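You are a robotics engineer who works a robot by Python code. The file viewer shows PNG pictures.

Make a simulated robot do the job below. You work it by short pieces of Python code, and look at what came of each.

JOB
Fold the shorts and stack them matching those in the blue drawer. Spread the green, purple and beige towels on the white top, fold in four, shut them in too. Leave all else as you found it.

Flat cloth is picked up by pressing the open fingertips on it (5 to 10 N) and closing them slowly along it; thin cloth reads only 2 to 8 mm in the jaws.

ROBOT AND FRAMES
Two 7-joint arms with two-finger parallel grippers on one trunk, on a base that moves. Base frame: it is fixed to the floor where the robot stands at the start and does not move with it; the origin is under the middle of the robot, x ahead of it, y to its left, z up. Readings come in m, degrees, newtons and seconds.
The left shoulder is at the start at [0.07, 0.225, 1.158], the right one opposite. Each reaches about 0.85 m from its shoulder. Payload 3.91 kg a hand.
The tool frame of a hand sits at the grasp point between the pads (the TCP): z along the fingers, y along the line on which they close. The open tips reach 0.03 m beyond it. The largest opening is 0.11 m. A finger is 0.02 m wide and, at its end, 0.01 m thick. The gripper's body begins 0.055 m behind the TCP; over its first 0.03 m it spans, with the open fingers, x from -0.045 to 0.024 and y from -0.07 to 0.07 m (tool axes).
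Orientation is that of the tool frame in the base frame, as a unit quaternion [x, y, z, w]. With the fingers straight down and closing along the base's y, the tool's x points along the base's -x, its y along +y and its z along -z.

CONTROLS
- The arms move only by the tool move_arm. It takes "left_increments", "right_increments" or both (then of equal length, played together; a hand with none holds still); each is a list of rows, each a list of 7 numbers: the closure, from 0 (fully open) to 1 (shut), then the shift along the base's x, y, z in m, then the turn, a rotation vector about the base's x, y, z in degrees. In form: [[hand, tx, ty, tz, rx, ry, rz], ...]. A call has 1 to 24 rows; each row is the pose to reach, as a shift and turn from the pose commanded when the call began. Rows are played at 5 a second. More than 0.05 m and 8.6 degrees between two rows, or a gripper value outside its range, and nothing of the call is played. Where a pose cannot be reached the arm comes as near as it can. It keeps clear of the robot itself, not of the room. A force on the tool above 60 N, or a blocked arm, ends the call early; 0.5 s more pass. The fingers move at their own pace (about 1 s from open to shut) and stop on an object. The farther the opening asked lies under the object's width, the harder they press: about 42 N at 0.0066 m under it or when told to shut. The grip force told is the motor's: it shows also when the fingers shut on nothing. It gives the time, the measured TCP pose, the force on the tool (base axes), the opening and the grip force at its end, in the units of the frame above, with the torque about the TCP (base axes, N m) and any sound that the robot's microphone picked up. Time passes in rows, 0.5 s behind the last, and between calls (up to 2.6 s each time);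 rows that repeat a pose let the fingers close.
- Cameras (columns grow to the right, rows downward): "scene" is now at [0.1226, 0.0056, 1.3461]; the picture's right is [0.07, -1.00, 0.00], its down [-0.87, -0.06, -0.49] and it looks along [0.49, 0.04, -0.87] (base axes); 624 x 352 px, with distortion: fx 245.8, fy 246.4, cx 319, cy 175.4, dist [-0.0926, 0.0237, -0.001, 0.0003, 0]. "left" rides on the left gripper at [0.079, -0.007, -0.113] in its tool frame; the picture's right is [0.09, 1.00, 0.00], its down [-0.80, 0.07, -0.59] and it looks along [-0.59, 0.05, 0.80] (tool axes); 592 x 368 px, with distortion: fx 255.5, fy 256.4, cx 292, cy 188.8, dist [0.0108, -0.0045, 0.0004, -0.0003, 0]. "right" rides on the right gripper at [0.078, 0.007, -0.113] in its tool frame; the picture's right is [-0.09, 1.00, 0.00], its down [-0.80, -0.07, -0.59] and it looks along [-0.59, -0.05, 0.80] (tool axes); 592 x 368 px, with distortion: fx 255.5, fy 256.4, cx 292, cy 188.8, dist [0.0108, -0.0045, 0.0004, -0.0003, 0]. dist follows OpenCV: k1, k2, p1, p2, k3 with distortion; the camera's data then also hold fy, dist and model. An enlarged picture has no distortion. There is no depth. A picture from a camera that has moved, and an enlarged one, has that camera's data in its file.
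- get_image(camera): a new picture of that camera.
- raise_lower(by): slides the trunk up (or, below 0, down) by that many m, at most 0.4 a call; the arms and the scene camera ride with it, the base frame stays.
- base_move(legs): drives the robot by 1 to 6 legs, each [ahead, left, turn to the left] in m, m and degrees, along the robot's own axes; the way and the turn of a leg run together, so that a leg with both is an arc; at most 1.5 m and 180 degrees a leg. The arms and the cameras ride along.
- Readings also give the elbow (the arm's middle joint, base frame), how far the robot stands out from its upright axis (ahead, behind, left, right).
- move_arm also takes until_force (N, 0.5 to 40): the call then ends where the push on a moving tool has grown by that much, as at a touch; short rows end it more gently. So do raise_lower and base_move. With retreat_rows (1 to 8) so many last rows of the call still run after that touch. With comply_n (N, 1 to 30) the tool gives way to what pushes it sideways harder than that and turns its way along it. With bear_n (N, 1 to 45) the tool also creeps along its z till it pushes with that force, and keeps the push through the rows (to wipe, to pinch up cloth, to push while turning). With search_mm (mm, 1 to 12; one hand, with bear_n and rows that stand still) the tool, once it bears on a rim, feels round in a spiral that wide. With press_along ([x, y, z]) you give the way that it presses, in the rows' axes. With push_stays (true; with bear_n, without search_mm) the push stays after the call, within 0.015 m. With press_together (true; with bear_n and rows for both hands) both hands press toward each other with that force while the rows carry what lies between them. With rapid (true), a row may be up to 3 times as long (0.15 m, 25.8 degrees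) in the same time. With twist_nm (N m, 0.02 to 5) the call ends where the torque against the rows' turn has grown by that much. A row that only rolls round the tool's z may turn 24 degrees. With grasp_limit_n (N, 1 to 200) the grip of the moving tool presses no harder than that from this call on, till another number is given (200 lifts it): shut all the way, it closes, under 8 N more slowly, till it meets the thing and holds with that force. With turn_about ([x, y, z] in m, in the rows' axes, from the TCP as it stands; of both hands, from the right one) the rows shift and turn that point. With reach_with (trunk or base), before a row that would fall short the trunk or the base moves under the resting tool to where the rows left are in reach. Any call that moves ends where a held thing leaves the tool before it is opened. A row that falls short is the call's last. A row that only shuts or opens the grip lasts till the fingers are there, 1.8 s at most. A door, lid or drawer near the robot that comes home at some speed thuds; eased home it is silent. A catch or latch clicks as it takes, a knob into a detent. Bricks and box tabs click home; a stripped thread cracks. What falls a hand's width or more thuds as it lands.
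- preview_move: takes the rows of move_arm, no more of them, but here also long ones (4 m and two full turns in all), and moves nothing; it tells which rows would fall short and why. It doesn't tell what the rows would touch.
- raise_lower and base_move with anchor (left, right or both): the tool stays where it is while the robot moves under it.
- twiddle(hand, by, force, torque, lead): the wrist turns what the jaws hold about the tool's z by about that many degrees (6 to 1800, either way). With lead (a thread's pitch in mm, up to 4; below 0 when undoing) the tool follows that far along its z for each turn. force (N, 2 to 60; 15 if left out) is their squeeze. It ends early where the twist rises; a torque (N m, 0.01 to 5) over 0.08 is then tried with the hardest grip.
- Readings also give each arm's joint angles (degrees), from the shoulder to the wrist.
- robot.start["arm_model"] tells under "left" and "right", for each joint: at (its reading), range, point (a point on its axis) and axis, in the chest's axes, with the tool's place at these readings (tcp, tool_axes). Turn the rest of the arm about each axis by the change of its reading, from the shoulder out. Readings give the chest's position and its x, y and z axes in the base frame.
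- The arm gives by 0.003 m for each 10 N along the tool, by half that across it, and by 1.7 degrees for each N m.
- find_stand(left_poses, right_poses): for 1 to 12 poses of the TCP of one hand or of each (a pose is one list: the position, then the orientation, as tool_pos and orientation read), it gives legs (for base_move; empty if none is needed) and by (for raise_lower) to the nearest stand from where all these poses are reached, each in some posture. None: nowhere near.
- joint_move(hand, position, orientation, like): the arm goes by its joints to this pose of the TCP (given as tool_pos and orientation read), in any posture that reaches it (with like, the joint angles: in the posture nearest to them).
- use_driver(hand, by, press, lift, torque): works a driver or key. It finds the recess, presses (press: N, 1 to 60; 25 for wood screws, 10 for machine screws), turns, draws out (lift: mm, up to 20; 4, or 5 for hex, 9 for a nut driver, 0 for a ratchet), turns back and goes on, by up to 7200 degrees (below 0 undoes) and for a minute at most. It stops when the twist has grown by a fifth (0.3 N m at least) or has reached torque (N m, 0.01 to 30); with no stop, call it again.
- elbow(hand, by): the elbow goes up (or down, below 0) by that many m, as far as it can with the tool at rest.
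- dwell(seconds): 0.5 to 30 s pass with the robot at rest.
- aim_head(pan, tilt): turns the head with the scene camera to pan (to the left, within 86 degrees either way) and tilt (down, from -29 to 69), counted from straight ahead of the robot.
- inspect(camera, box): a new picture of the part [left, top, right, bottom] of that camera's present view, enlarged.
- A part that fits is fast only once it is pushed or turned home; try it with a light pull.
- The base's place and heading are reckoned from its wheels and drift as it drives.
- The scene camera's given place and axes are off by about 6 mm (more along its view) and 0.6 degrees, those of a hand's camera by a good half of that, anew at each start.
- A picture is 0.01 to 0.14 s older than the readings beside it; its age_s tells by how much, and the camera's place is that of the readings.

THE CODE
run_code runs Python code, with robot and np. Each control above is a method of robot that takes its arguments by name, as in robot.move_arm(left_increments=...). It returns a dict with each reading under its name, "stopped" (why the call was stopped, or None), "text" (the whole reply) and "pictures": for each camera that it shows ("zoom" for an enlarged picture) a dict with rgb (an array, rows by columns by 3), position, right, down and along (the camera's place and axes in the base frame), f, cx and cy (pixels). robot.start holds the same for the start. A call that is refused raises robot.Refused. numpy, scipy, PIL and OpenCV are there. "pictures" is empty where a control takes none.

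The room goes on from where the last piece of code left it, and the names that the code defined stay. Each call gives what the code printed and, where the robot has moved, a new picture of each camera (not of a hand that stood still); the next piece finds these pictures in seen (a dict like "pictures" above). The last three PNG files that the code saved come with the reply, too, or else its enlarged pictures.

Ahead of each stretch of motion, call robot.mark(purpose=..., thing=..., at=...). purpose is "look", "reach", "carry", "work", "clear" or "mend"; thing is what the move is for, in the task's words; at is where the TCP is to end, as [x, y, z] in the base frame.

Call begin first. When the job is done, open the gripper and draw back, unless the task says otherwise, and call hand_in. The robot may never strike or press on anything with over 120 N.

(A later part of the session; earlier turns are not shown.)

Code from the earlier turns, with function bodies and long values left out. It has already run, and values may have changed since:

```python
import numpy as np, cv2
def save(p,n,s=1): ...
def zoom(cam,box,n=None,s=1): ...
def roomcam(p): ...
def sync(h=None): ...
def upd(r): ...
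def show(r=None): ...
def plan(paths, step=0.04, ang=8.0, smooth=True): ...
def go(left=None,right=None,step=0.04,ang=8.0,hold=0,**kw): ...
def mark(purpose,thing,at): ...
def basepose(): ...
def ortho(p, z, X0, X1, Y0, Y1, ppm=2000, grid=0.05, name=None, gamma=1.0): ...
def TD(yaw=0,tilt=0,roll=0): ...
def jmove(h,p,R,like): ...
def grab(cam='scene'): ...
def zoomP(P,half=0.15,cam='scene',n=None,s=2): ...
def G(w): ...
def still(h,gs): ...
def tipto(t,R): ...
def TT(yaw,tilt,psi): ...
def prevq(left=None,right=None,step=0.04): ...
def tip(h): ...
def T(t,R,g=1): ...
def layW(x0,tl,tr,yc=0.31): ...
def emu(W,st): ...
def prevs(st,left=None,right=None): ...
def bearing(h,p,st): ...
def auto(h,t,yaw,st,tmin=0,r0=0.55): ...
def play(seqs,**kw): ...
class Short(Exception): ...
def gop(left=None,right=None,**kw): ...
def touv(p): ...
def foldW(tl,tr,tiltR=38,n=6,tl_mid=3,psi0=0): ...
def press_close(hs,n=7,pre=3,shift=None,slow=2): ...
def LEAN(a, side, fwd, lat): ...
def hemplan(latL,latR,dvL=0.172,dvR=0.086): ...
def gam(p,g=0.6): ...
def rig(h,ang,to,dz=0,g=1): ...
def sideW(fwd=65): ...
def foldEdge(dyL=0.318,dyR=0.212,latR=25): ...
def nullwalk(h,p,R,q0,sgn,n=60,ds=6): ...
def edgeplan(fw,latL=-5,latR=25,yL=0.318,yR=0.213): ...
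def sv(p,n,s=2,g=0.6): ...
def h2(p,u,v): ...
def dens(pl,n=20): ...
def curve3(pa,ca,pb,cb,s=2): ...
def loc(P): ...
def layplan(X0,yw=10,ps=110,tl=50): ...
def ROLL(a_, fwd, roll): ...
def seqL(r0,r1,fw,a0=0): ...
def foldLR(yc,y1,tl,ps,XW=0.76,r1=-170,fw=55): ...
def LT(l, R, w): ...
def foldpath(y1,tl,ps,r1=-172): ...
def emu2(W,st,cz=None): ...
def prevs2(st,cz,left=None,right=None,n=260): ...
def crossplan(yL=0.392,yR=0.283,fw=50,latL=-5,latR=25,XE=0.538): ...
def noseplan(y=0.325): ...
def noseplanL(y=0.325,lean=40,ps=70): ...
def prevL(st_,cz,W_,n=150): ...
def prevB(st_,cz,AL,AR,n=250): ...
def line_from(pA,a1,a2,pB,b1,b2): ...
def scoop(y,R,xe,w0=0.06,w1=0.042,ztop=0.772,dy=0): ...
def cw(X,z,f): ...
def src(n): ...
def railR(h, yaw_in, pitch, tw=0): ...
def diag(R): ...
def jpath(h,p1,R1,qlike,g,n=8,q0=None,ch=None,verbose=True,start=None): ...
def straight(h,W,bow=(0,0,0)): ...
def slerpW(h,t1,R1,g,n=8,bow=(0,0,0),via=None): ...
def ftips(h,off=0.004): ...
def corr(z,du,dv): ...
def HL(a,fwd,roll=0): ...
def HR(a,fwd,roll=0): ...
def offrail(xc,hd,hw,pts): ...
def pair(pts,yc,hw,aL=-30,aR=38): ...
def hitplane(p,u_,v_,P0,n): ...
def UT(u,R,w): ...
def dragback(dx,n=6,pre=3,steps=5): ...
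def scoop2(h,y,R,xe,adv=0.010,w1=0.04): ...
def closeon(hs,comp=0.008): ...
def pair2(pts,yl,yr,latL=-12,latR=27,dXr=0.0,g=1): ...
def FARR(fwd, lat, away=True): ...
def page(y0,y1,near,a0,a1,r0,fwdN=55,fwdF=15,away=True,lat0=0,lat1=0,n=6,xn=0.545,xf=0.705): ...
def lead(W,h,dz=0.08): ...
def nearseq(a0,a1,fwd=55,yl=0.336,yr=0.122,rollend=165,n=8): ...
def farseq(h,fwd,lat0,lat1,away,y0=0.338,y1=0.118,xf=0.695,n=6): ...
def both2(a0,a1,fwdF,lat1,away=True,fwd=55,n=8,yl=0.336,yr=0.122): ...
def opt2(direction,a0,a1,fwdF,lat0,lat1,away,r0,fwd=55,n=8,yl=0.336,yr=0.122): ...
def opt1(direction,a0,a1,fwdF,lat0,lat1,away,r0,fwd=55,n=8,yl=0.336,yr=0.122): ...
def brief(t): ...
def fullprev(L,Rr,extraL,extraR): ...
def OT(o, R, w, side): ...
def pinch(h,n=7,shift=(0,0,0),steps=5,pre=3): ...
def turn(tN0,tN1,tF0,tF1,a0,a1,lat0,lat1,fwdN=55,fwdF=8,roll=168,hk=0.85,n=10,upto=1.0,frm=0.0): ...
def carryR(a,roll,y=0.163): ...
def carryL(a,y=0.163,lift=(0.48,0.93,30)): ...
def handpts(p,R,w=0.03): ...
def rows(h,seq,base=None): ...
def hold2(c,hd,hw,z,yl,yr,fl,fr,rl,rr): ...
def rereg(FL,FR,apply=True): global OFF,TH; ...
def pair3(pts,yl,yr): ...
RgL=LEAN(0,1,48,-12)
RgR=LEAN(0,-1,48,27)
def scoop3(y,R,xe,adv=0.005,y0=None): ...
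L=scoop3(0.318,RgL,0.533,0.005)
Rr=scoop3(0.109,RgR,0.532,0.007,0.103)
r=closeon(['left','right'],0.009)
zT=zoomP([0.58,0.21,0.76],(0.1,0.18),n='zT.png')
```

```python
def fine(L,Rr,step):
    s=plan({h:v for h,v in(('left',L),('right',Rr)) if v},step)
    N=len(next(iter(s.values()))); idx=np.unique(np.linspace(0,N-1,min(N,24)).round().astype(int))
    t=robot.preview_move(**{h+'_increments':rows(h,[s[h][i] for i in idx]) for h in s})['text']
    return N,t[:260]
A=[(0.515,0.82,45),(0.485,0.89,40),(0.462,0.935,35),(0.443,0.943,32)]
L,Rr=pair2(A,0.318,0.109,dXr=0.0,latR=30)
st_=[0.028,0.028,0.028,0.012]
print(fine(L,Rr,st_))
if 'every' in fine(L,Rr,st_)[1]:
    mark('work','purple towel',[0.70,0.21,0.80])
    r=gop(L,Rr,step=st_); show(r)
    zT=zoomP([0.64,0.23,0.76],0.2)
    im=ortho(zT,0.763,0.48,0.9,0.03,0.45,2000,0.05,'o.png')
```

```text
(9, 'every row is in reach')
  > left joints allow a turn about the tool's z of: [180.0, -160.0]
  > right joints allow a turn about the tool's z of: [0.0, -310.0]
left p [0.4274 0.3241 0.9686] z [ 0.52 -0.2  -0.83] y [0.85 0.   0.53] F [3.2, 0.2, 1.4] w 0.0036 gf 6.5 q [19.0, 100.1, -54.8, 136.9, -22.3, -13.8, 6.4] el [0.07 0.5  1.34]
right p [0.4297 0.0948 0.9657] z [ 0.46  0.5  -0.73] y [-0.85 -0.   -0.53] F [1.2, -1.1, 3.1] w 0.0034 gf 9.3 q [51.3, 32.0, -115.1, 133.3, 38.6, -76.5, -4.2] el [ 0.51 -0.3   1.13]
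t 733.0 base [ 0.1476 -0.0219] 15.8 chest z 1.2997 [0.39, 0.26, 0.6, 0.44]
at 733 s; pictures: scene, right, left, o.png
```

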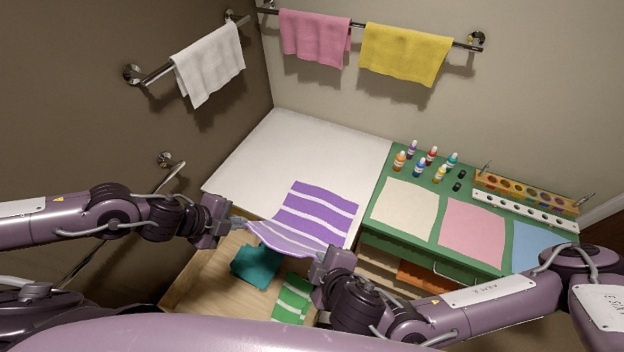

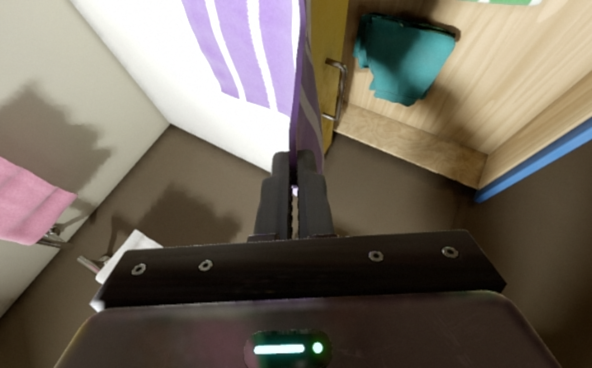

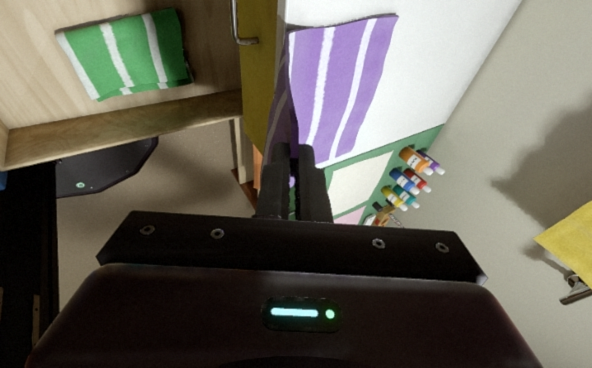

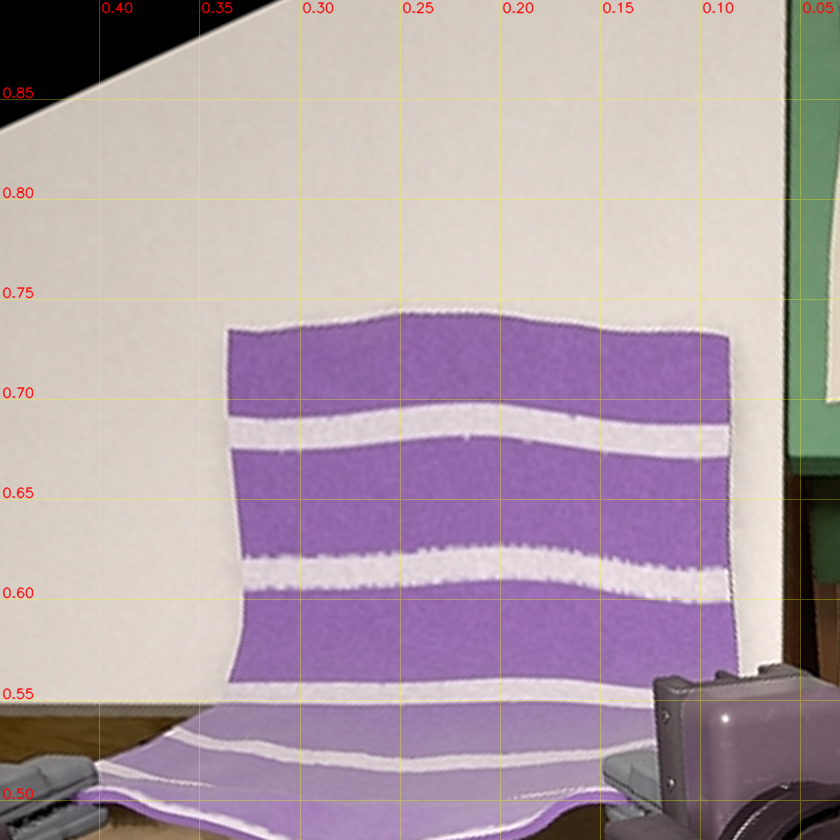

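```python
L,Rr=pair2([(0.432,0.944,29)],0.318,0.109,dXr=0.002,latR=30)
L2,R2=pair2([(0.49,0.953,31),(0.55,0.942,29),(0.61,0.905,23),(0.657,0.848,16,-0.002),(0.674,0.813,12,-0.003)],0.318,0.109,dXr=-0.002,latR=28)
st_=[0.011,0.03,0.03,0.03,0.03,0.025]
f=fine(L+L2,Rr+R2,st_); print(f)
if 'every' in f[1]:
    r=gop(L+L2,Rr+R2,step=st_); show(r)
    zT=zoomP([0.64,0.23,0.76],0.2)
    im=ortho(zT,0.763,0.48,0.9,0.03,0.45,2000,0.05,'o.png')
    pL=grab('left');pR=grab('right'); sv(pL,'l.png',2,0.9); sv(pR,'r.png',2,0.9)
```

```text
(12, 'every row is in reach')
  > left joints allow a turn about the tool's z of: [210.0, -280.0]
  > right joints allow a turn about the tool's z of: [40.0, -260.0]
left p [0.6685 0.3212 0.8416] z [ 0.2  -0.21 -0.96] y [ 0.98 -0.    0.21] F [2.9, -0.9, 0.6] w 0.0036 gf 6.7 q [51.9, 30.5, -58.2, 57.5, -66.7, -18.9, -7.8] el [0.33 0.4  1.14]
right p [0.6674 0.0919 0.839 ] z [ 0.18  0.47 -0.86] y [-0.98 -0.   -0.21] F [1.2, -0.5, 2.5] w 0.0033 gf 9.3 q [12.5, 3.2, -13.7, 81.9, -50.4, -57.5, -12.4] el [ 0.36 -0.21  1.01]
t 737.5 base [ 0.1476 -0.0218] 15.8 chest z 1.3003 [0.64, 0.26, 0.44, 0.3]
at 738 s; pictures: scene, right, left, o.png, l.png, r.png
```

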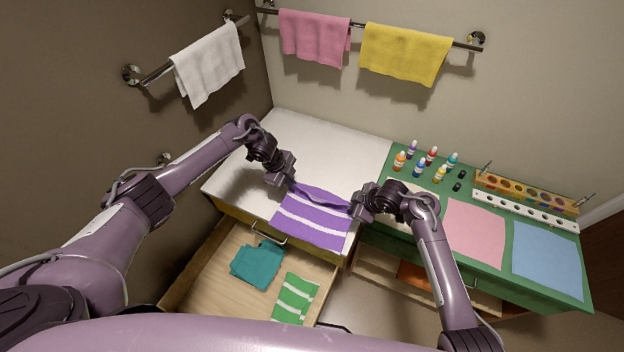

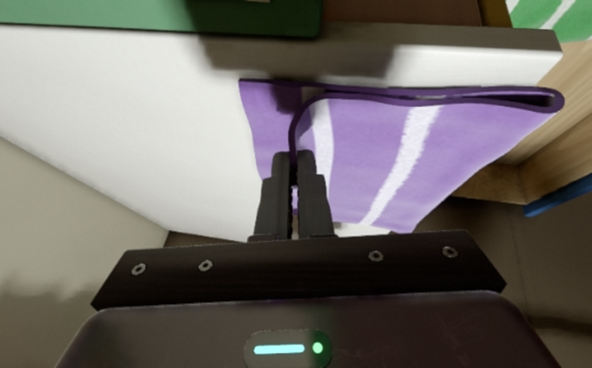

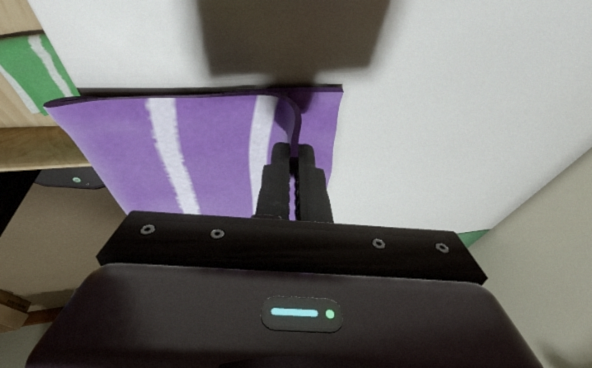

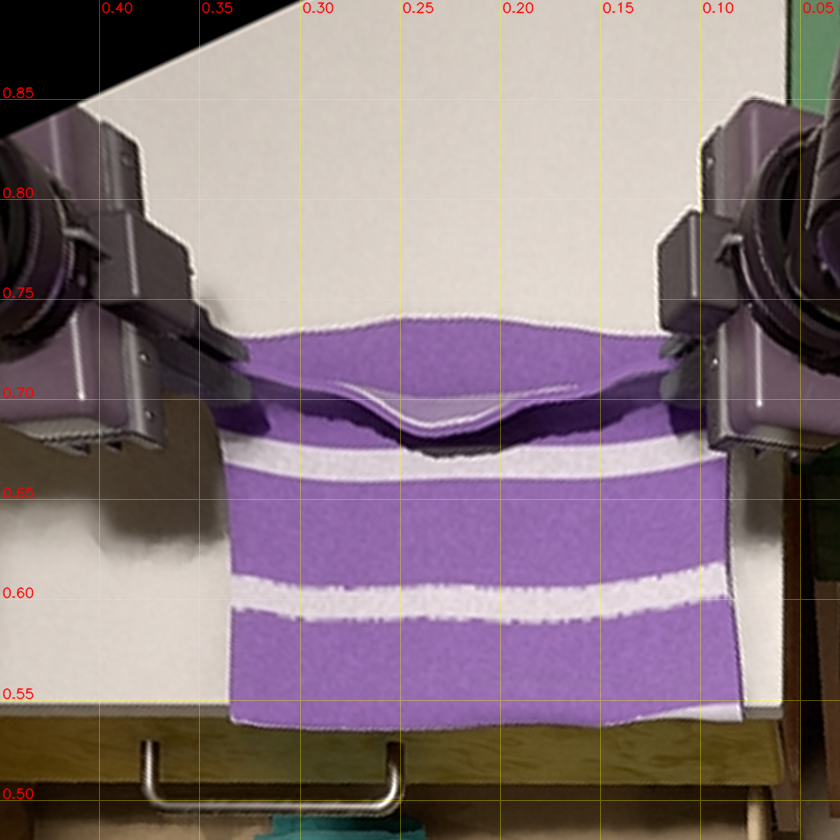

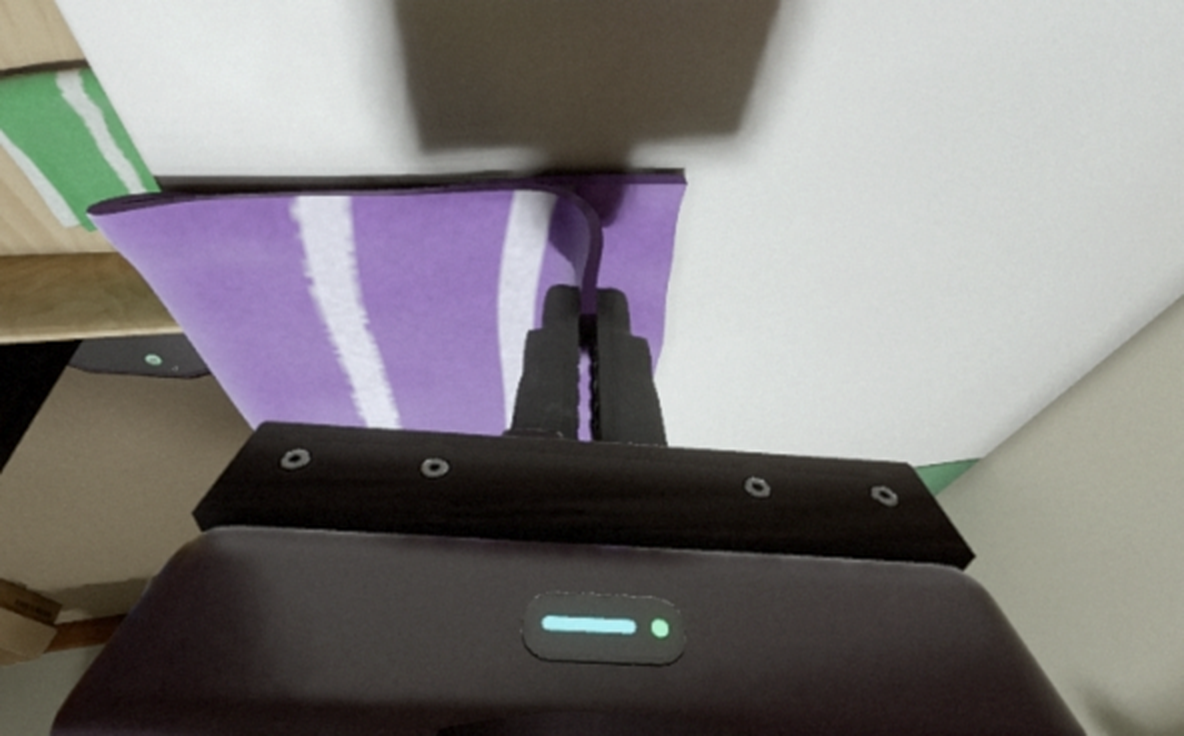

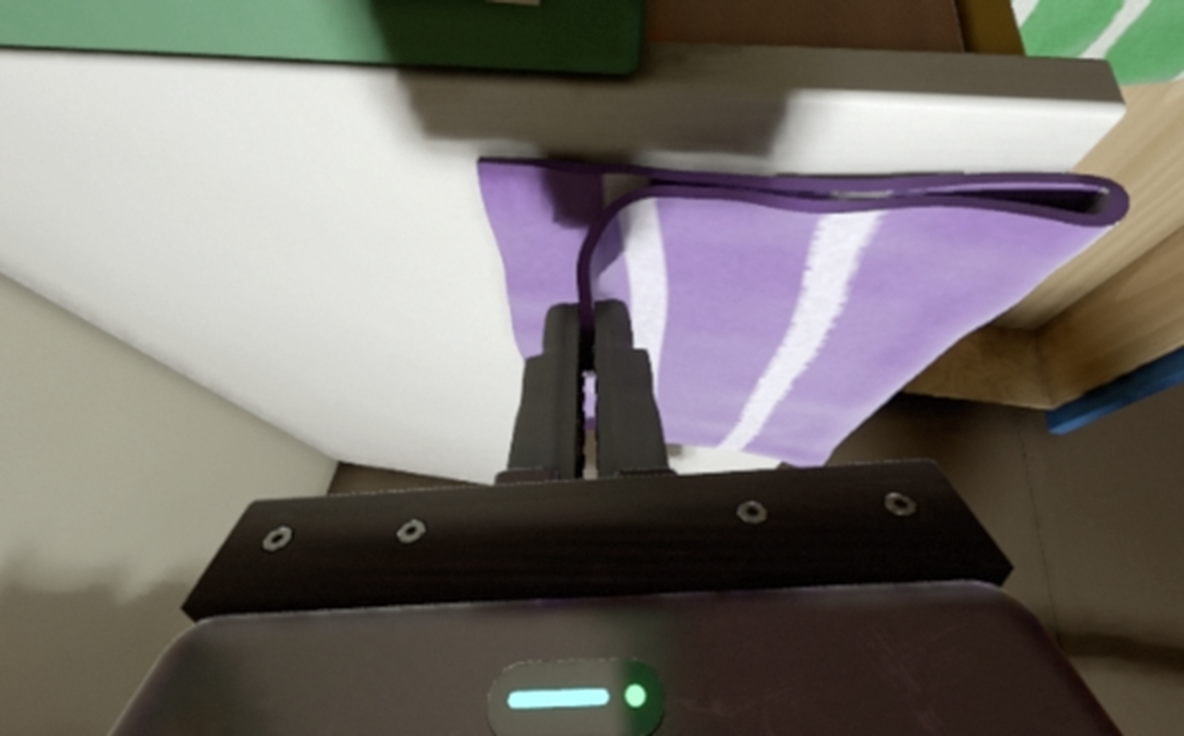

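```python
L=[T([0.688,0.316,0.792],LEAN(0,1,10,-12),1),T([0.697,0.316,0.776],LEAN(0,1,9,-12),1)]
Rr=[T([0.686,0.102,0.794],LEAN(0,-1,4,27),1),T([0.696,0.101,0.779],LEAN(0,-1,-3,27),1)]
print(fine(L,Rr,0.015))
r=gop(L,Rr,step=0.015); show(r)
zT=zoomP([0.64,0.22,0.76],0.17,n='zT.png')
pL=grab('left'); sv(pL,'l.png',2,0.9)
```

```text
(4, 'every row is in reach')
  > left joints allow a turn about the tool's z of: [210.0, -340.0]
  > right joints allow a turn about the tool's z of: [40.0, -260.0]
left p [0.6928 0.3222 0.8048] z [ 0.15 -0.21 -0.97] y [ 0.99 -0.    0.15] F [2.2, 0.4, 1.8] w 0.0036 gf 6.8 q [57.4, 18.3, -62.3, 32.7, -64.0, -14.8, -17.4] el [0.38 0.36 1.15]
right p [0.6987 0.0875 0.8053] z [-0.04  0.46 -0.89] y [-1.   -0.    0.05] F [-1.4, -1.3, 5.5] w 0.0033 gf 8.9 q [27.8, -1.8, -3.0, 53.4, -61.2, -59.6, -11.2] el [ 0.43 -0.17  1.04]
t 739.4 base [ 0.1476 -0.0219] 15.8 chest z 1.3003 [0.67, 0.26, 0.37, 0.28]
at 739 s; pictures: scene, right, left, zT.png, l.png
```

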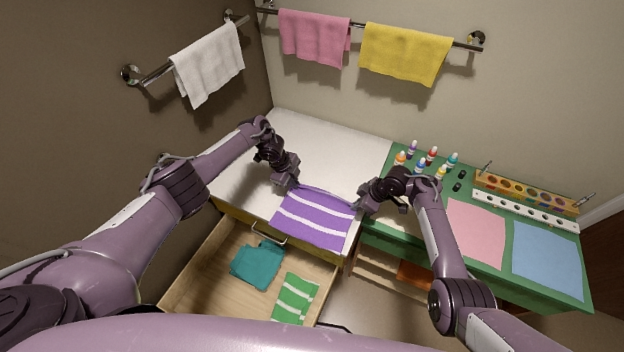

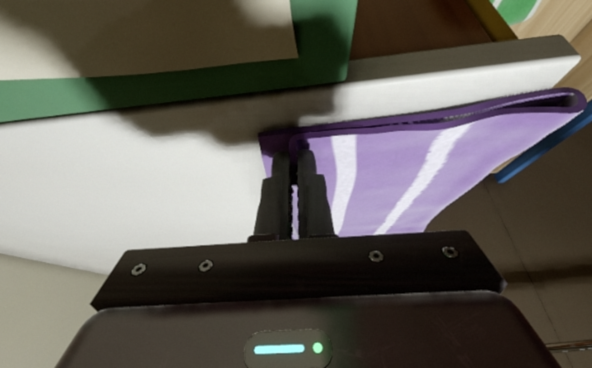

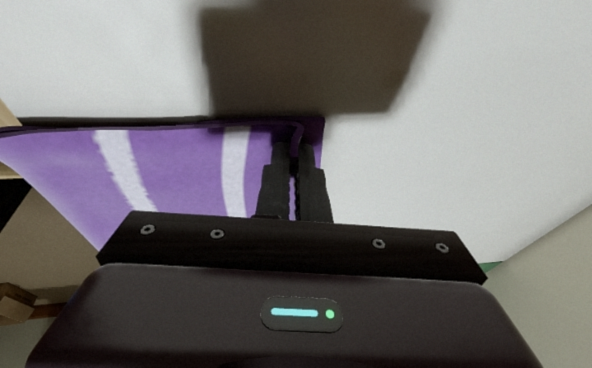

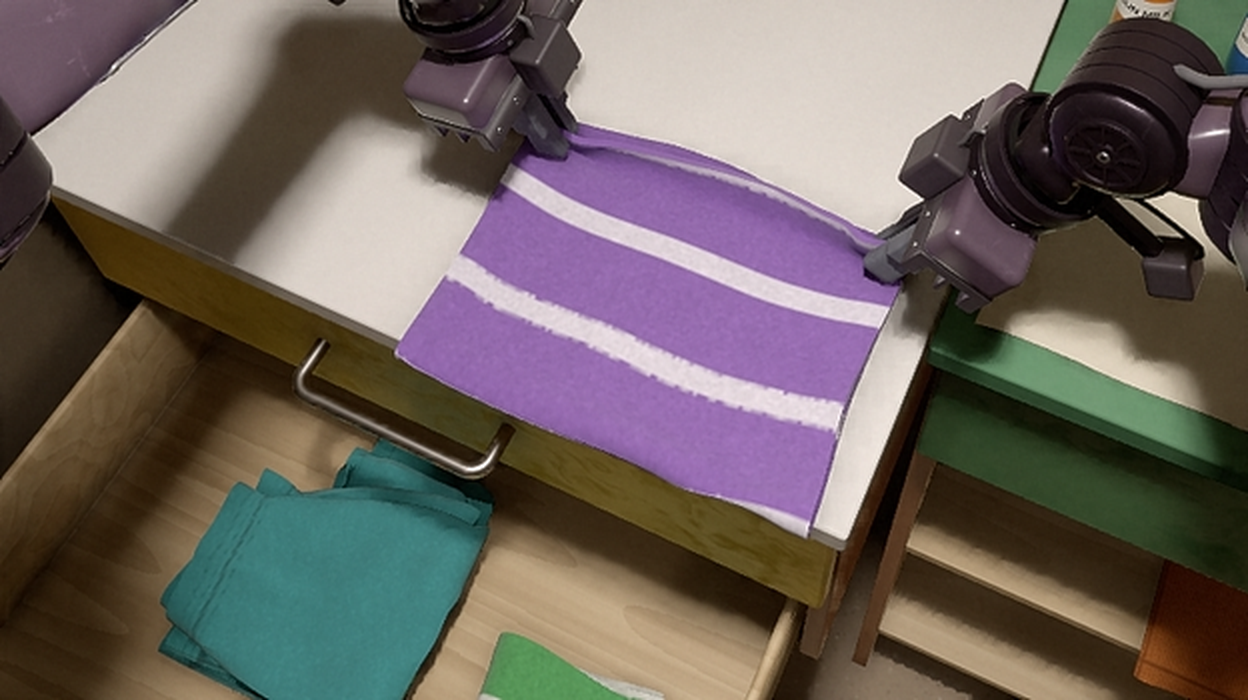

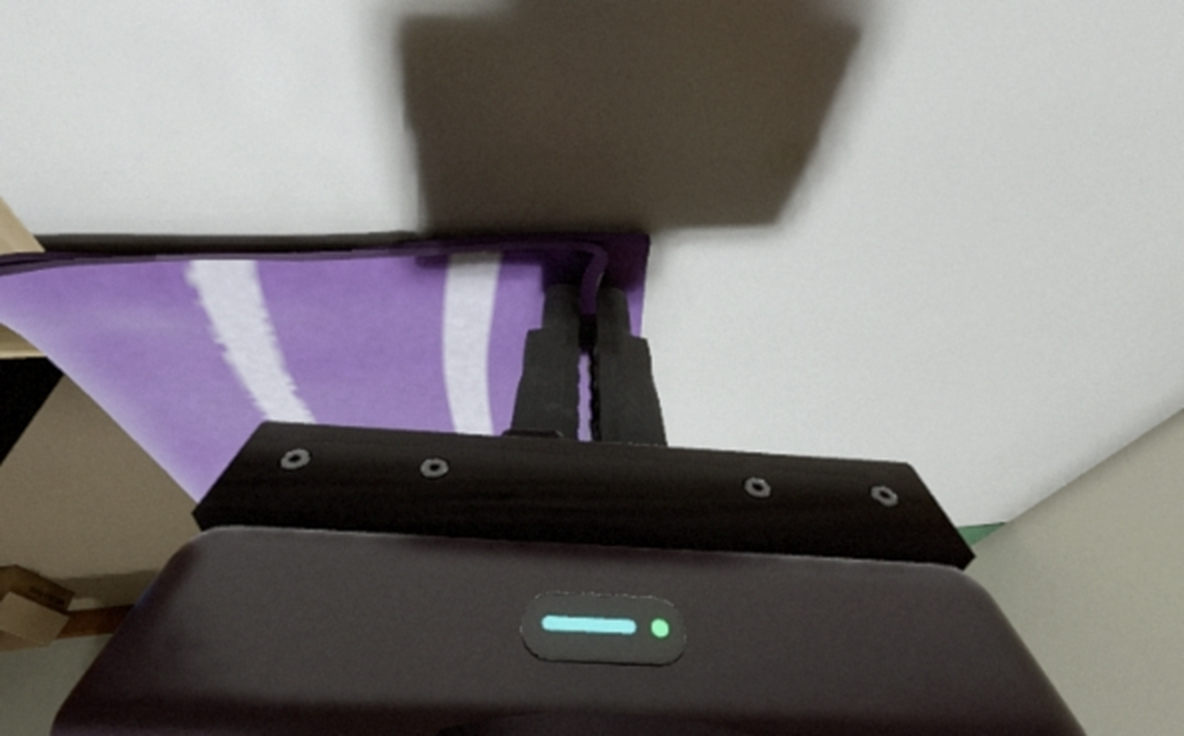

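```python
mark('clear','purple towel',[0.70,0.21,0.85])
r=play({h:still(h,[G(0.018)]) for h in('left','right')})
L=[T([0.710,0.316,0.781],LEAN(0,1,12,-12),G(0.022)),T([0.718,0.317,0.797],LEAN(0,1,14,-12),G(0.03)),T([0.712,0.32,0.83],LEAN(0,1,14,-12),G(0.04))]
Rr=[T([0.709,0.101,0.784],LEAN(0,-1,1,27),G(0.022)),T([0.718,0.101,0.799],LEAN(0,-1,6,27),G(0.03)),T([0.712,0.10,0.83],LEAN(0,-1,12,27),G(0.04))]
r=gop(L,Rr,step=0.015); show(r)
zT=zoomP([0.64,0.22,0.76],0.2,n='zT.png')
im=ortho(zT,0.766,0.48,0.8,0.03,0.42,2500,0.05,'o.png')
```

```text
> left joints allow a turn about the tool's z of: [210.0, -310.0]
  > right joints allow a turn about the tool's z of: [40.0, -260.0]
left p [0.704  0.3264 0.8592] z [ 0.23 -0.21 -0.95] y [ 0.97 -0.    0.24] F [1.2, 0.6, 0.2] w 0.0405 gf 0.1 q [57.0, 26.0, -58.7, 48.6, -66.5, -17.4, -11.5] el [0.35 0.39 1.16]
right p [0.7058 0.0869 0.8569] z [ 0.19  0.45 -0.87] y [-0.98 -0.   -0.21] F [1.3, -0.6, 4.2] w 0.0403 gf 0.0 q [19.3, 2.3, -10.6, 76.1, -54.8, -59.4, -11.0] el [ 0.39 -0.2   1.02]
t 742.6 base [ 0.1476 -0.0218] 15.8 chest z 1.3003 [0.68, 0.26, 0.42, 0.29]
at 743 s; pictures: scene, right, left, zT.png, o.png
```

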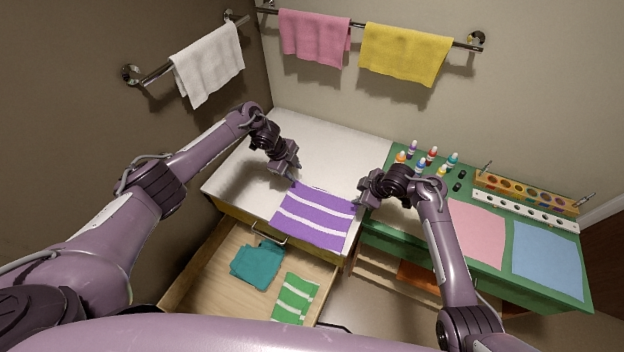

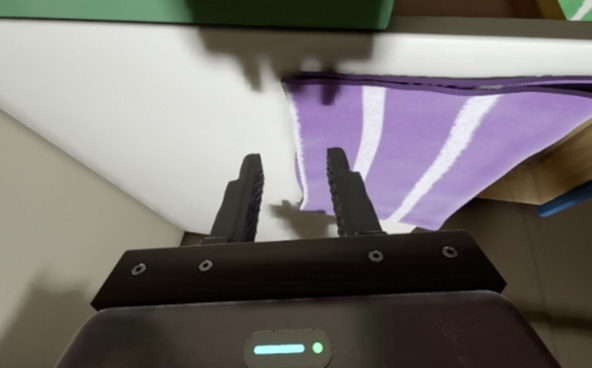

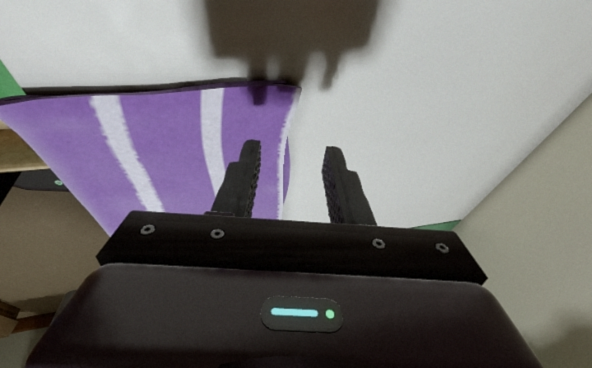

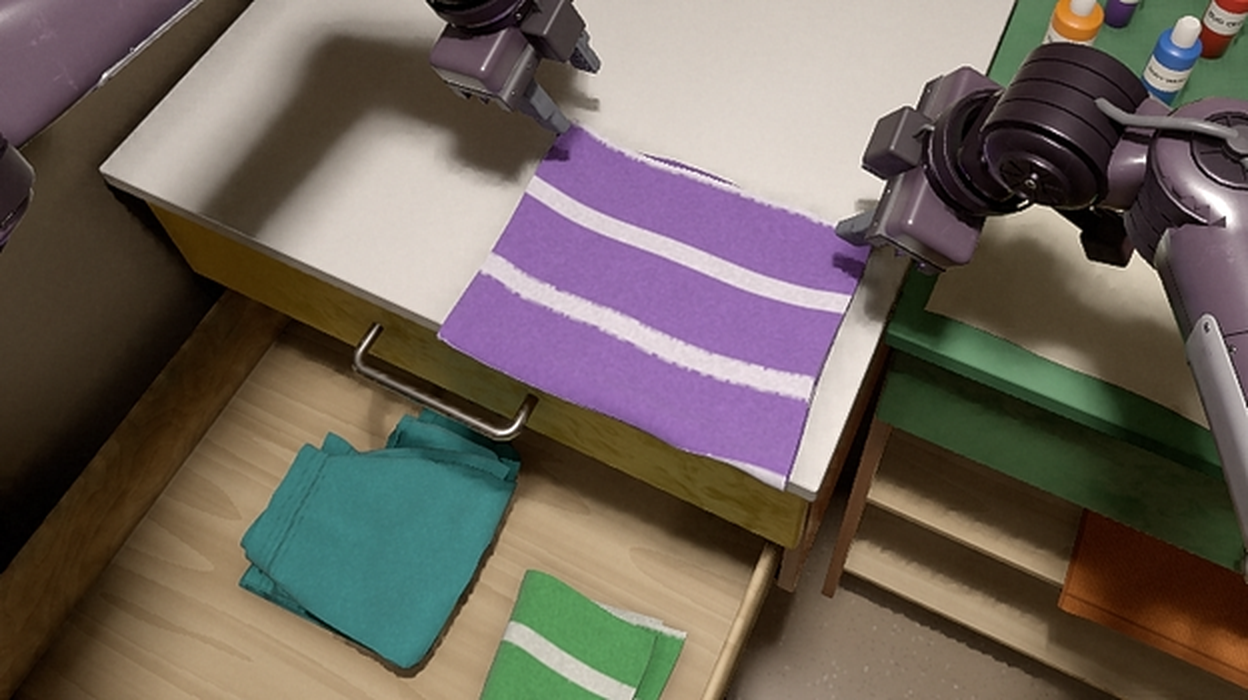

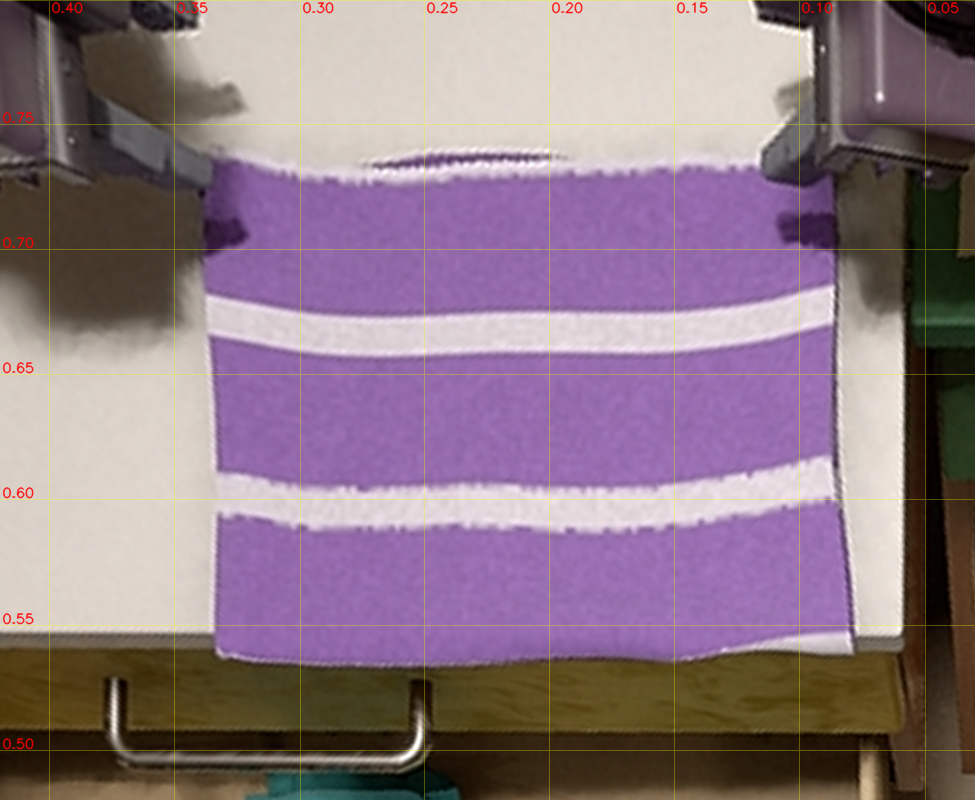

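```python
c=grab(); sv(c,'sc.png',2,0.8)
z=zoomP([0.66,0.22,0.76],0.2)
ortho(z,0.765,0.48,0.86,0.0,0.44,ppm=2200,name='o.png',gamma=0.7)
l=grab('left'); r_=grab('right')
save(np.vstack([l['rgb'],r_['rgb']]),'h.png',1.5)
show()
```

```text
left p [0.704  0.3264 0.8592] z [ 0.23 -0.21 -0.95] y [ 0.97 -0.    0.24] F [1.2, 0.6, 0.2] w 0.0405 gf 0.1 q [57.0, 26.0, -58.7, 48.6, -66.5, -17.4, -11.5] el [0.35 0.39 1.16]
right p [0.7058 0.0869 0.8569] z [ 0.19  0.45 -0.87] y [-0.98 -0.   -0.21] F [1.3, -0.6, 4.2] w 0.0403 gf 0.0 q [19.3, 2.3, -10.6, 76.1, -54.8, -59.4, -11.0] el [ 0.39 -0.2   1.02]
t 742.6 base [ 0.1476 -0.0218] 15.8 chest z 1.3003 [0.68, 0.26, 0.42, 0.29]
at 743 s; pictures: sc.png, o.png, h.png
```

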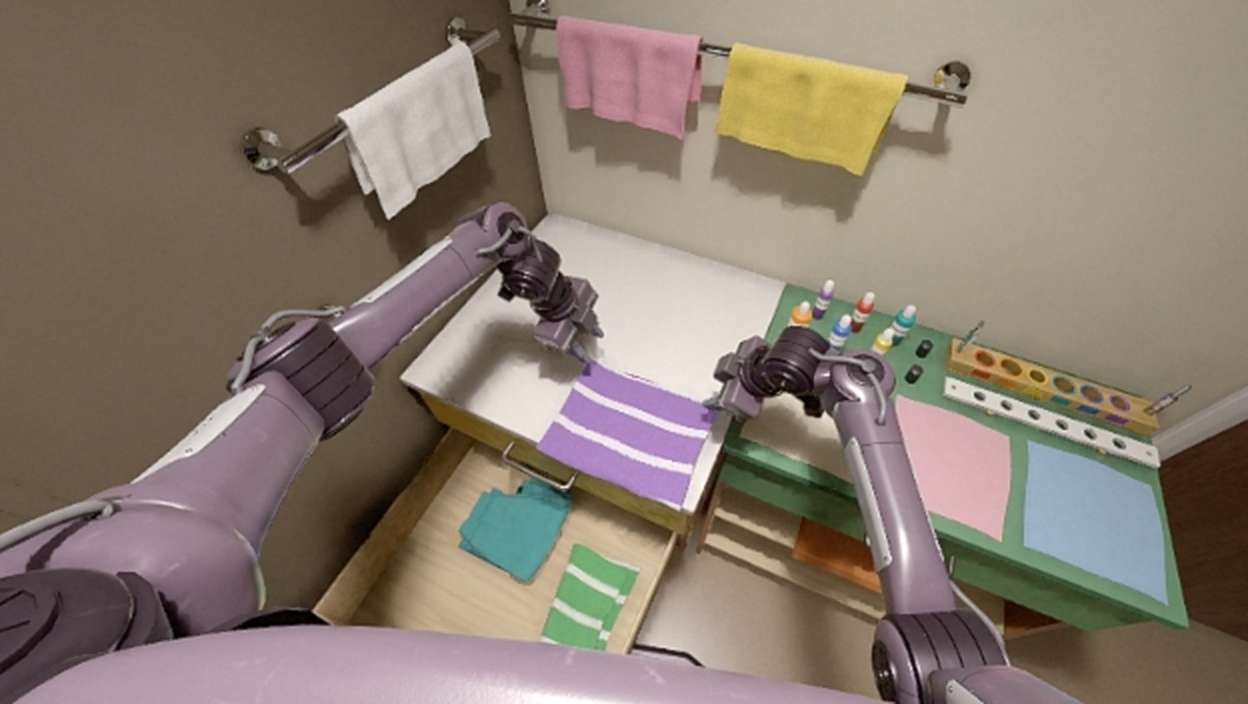

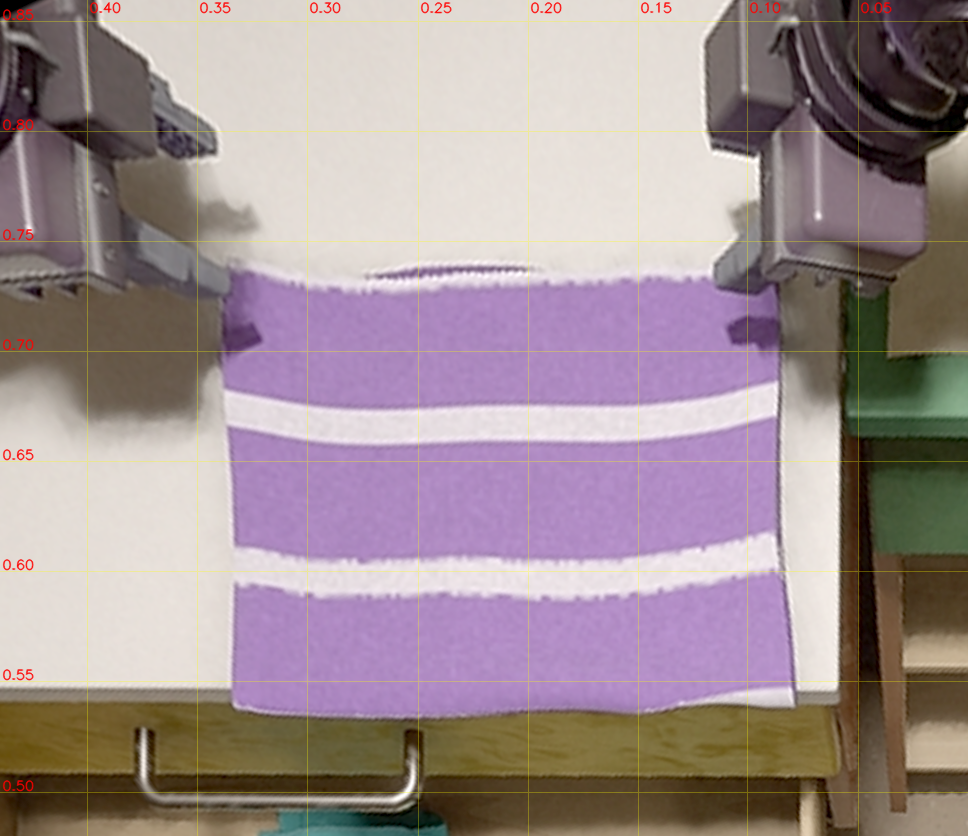

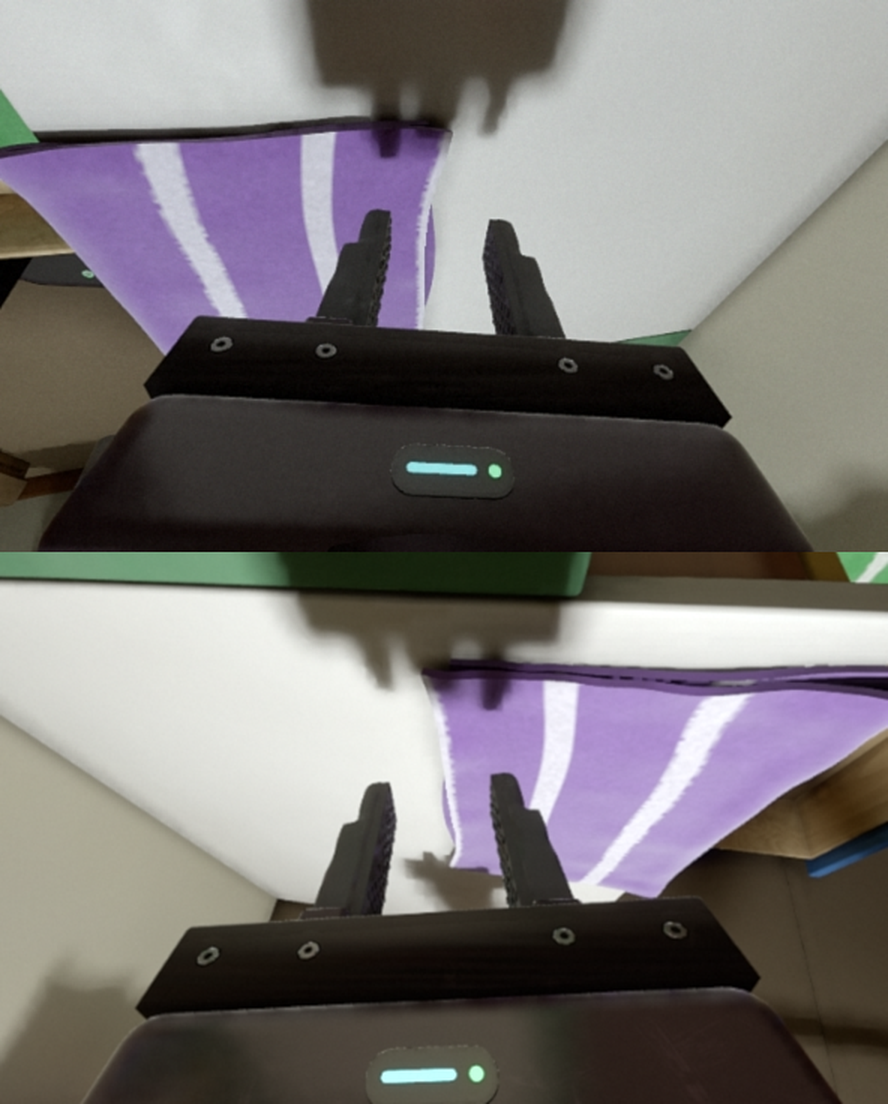

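```python
RN=ROLL(37,55,180); RF=FARR(8,-7,True)
L=[OT([0.697,0.342,0.80+0.14],RF,0.04,1)]
Rr=[LT([0.578,0.21,0.785+0.14],RN,0.06)]
print(fine(L,Rr,0.04))
print(prevs2((0.1476,-0.0218,15.8),1.16,[OT([0.697,0.342,0.80],RF,0.04,1),OT([0.697,0.342,0.764],RF,0.04,1)],[LT([0.578,0.21,0.785],RN,0.06),LT([0.504,0.30,0.74],RN,0.06)]))
P=handpts(*LT([0.578,0.21,0.776],RN,0.06)[:2],0.06); print(P[np.argsort(P[:,2])[:6]].round(3))
```

```text
(12, 'every row is in reach')
every row is in reach
[[0.579 0.199 0.768]
 [0.567 0.215 0.768]
 [0.477 0.19  0.792]
 [0.519 0.135 0.792]
 [0.499 0.12  0.809]
 [0.457 0.175 0.809]]
at 743 s; pictures: scene
```

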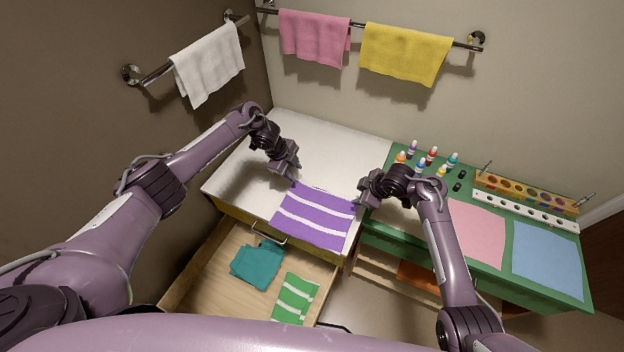

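```python
mark('reach','purple towel',Rr[-1][0]-[0,0,0.14])
r=gop(L,Rr)
r=upd(robot.raise_lower(by=-0.14)); sync(); show(r)
for h in('left','right'): print(h,np.round(ftips(h,0),4))
```

```text
left p [0.6926 0.3255 0.8338] z [ 0.14 -0.13 -0.98] y [-0.   -0.99  0.13] F [-0.3, -1.2, 1.4] w 0.0405 gf 0.1 q [81.1, 31.2, -86.0, 62.9, -76.1, -1.7, -74.7] el [0.37 0.42 1.12]
right p [0.5717 0.2056 0.8279] z [ 0.65  0.49 -0.58] y [-0.46 -0.35 -0.82] F [1.1, 0.3, 4.5] w 0.0604 gf 0.1 q [46.2, 19.5, -92.1, 105.9, 20.8, -67.7, -32.6] el [ 0.5  -0.24  0.96]
t 748.4 base [ 0.1476 -0.0218] 15.8 chest z 1.1594 [0.7, 0.26, 0.43, 0.36]
left [[0.6968 0.3417 0.8017]
 [0.6968 0.3016 0.8069]]
right [[0.6051 0.2309 0.8352]
 [0.5774 0.2097 0.7859]]
at 748 s; pictures: scene, right, left
```

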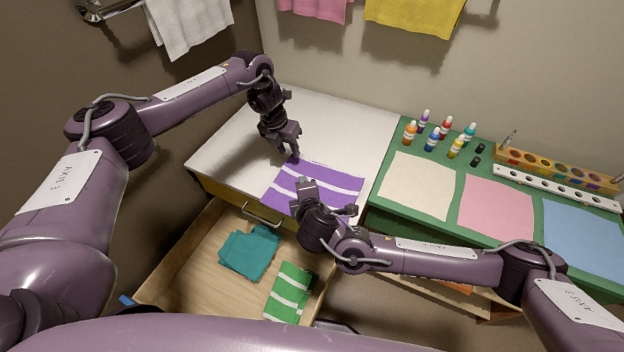

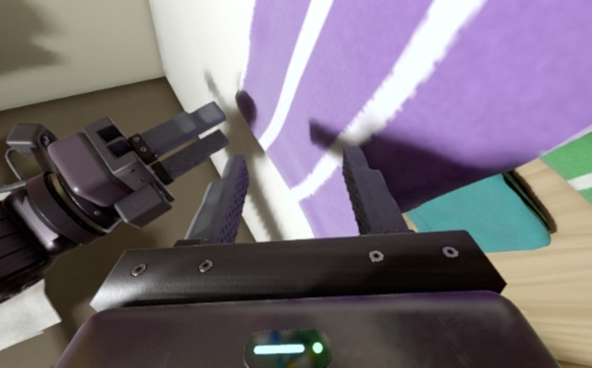

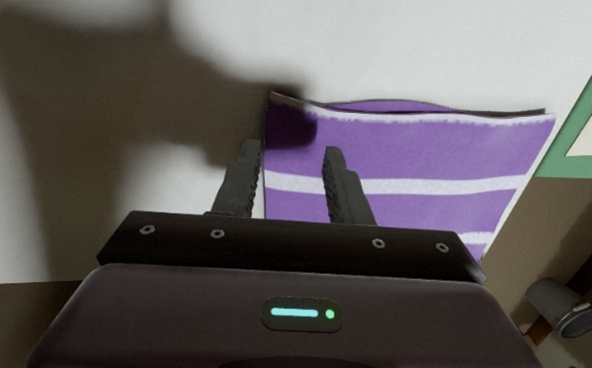

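```python
mark('work','purple towel',LT([0.569,0.21,0.775],RN,0.06)[0])
r=go(None,[LT([0.578,0.21,0.777],RN,0.06)])
r=dragback({'right':0.009},n=5,pre=3,steps=3); show(r); print(np.round(ftips('right',0),4))
lo=min(ftips('right',0),key=lambda a:a[2])
Rr=[LT(lo+[-0.002,0.002,0.012],RN,0.06),LT([0.53,0.26,0.786],RN,0.06),LT([0.503,0.290,0.765],RN,0.06),LT([0.502,0.298,0.742],RN,0.06)]
mark('reach','purple towel',Rr[-1][0])
r=gop(None,Rr); show(r)
z=zoomP([0.64,0.24,0.76],0.18)
ortho(z,0.765,0.48,0.80,0.04,0.42,ppm=2400,name='o.png',gamma=0.7)
l=grab('left'); ortho(l,0.765,0.64,0.78,0.05,0.40,ppm=3000,grid=0.02,name='ol.png',gamma=0.7)
r_=grab('right'); ortho(r_,0.764,0.49,0.62,0.22,0.40,ppm=4000,grid=0.01,name='or.png',gamma=0.7)
```

```text
> right joints allow a turn about the tool's z of: [170.0, -240.0]
left p [0.6927 0.3255 0.8329] z [ 0.14 -0.13 -0.98] y [-0.   -0.99  0.13] F [-0.2, -1.4, 1.3] w 0.0405 gf 0.1 q [81.0, 31.1, -86.1, 62.8, -76.1, -1.7, -74.7] el [0.37 0.42 1.12]
right p [0.5635 0.2053 0.8185] z [ 0.66  0.49 -0.57] y [-0.46 -0.34 -0.82] F [1.9, -0.6, 3.8] w 0.0603 gf 0.0 q [48.2, 18.5, -97.0, 105.1, 25.4, -68.2, -32.2] el [ 0.51 -0.23  0.96]
t 750.8 base [ 0.1476 -0.0218] 15.8 chest z 1.1593 [0.7, 0.26, 0.43, 0.36]
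[[0.597  0.2303 0.8261]
 [0.5696 0.2095 0.7766]]
  > right joints allow a turn about the tool's z of: [80.0, -190.0]
left p [0.6927 0.3256 0.8329] z [ 0.14 -0.13 -0.98] y [-0.   -0.99  0.13] F [-0.2, -0.7, 1.0] w 0.0405 gf 0.0 q [81.0, 31.0, -86.1, 62.7, -76.1, -1.8, -74.7] el [0.37 0.42 1.12]
right p [0.4954 0.2942 0.7832] z [ 0.65  0.5  -0.57] y [-0.46 -0.34 -0.82] F [1.2, -0.4, 3.3] w 0.0604 gf 0.0 q [47.6, -2.2, -105.5, 86.7, 29.8, -70.7, -27.5] el [ 0.48 -0.13  0.95]
t 752.1 base [ 0.1476 -0.0218] 15.8 chest z 1.1594 [0.7, 0.26, 0.43, 0.28]
at 752 s; pictures: scene, right, o.png, ol.png, or.png
```

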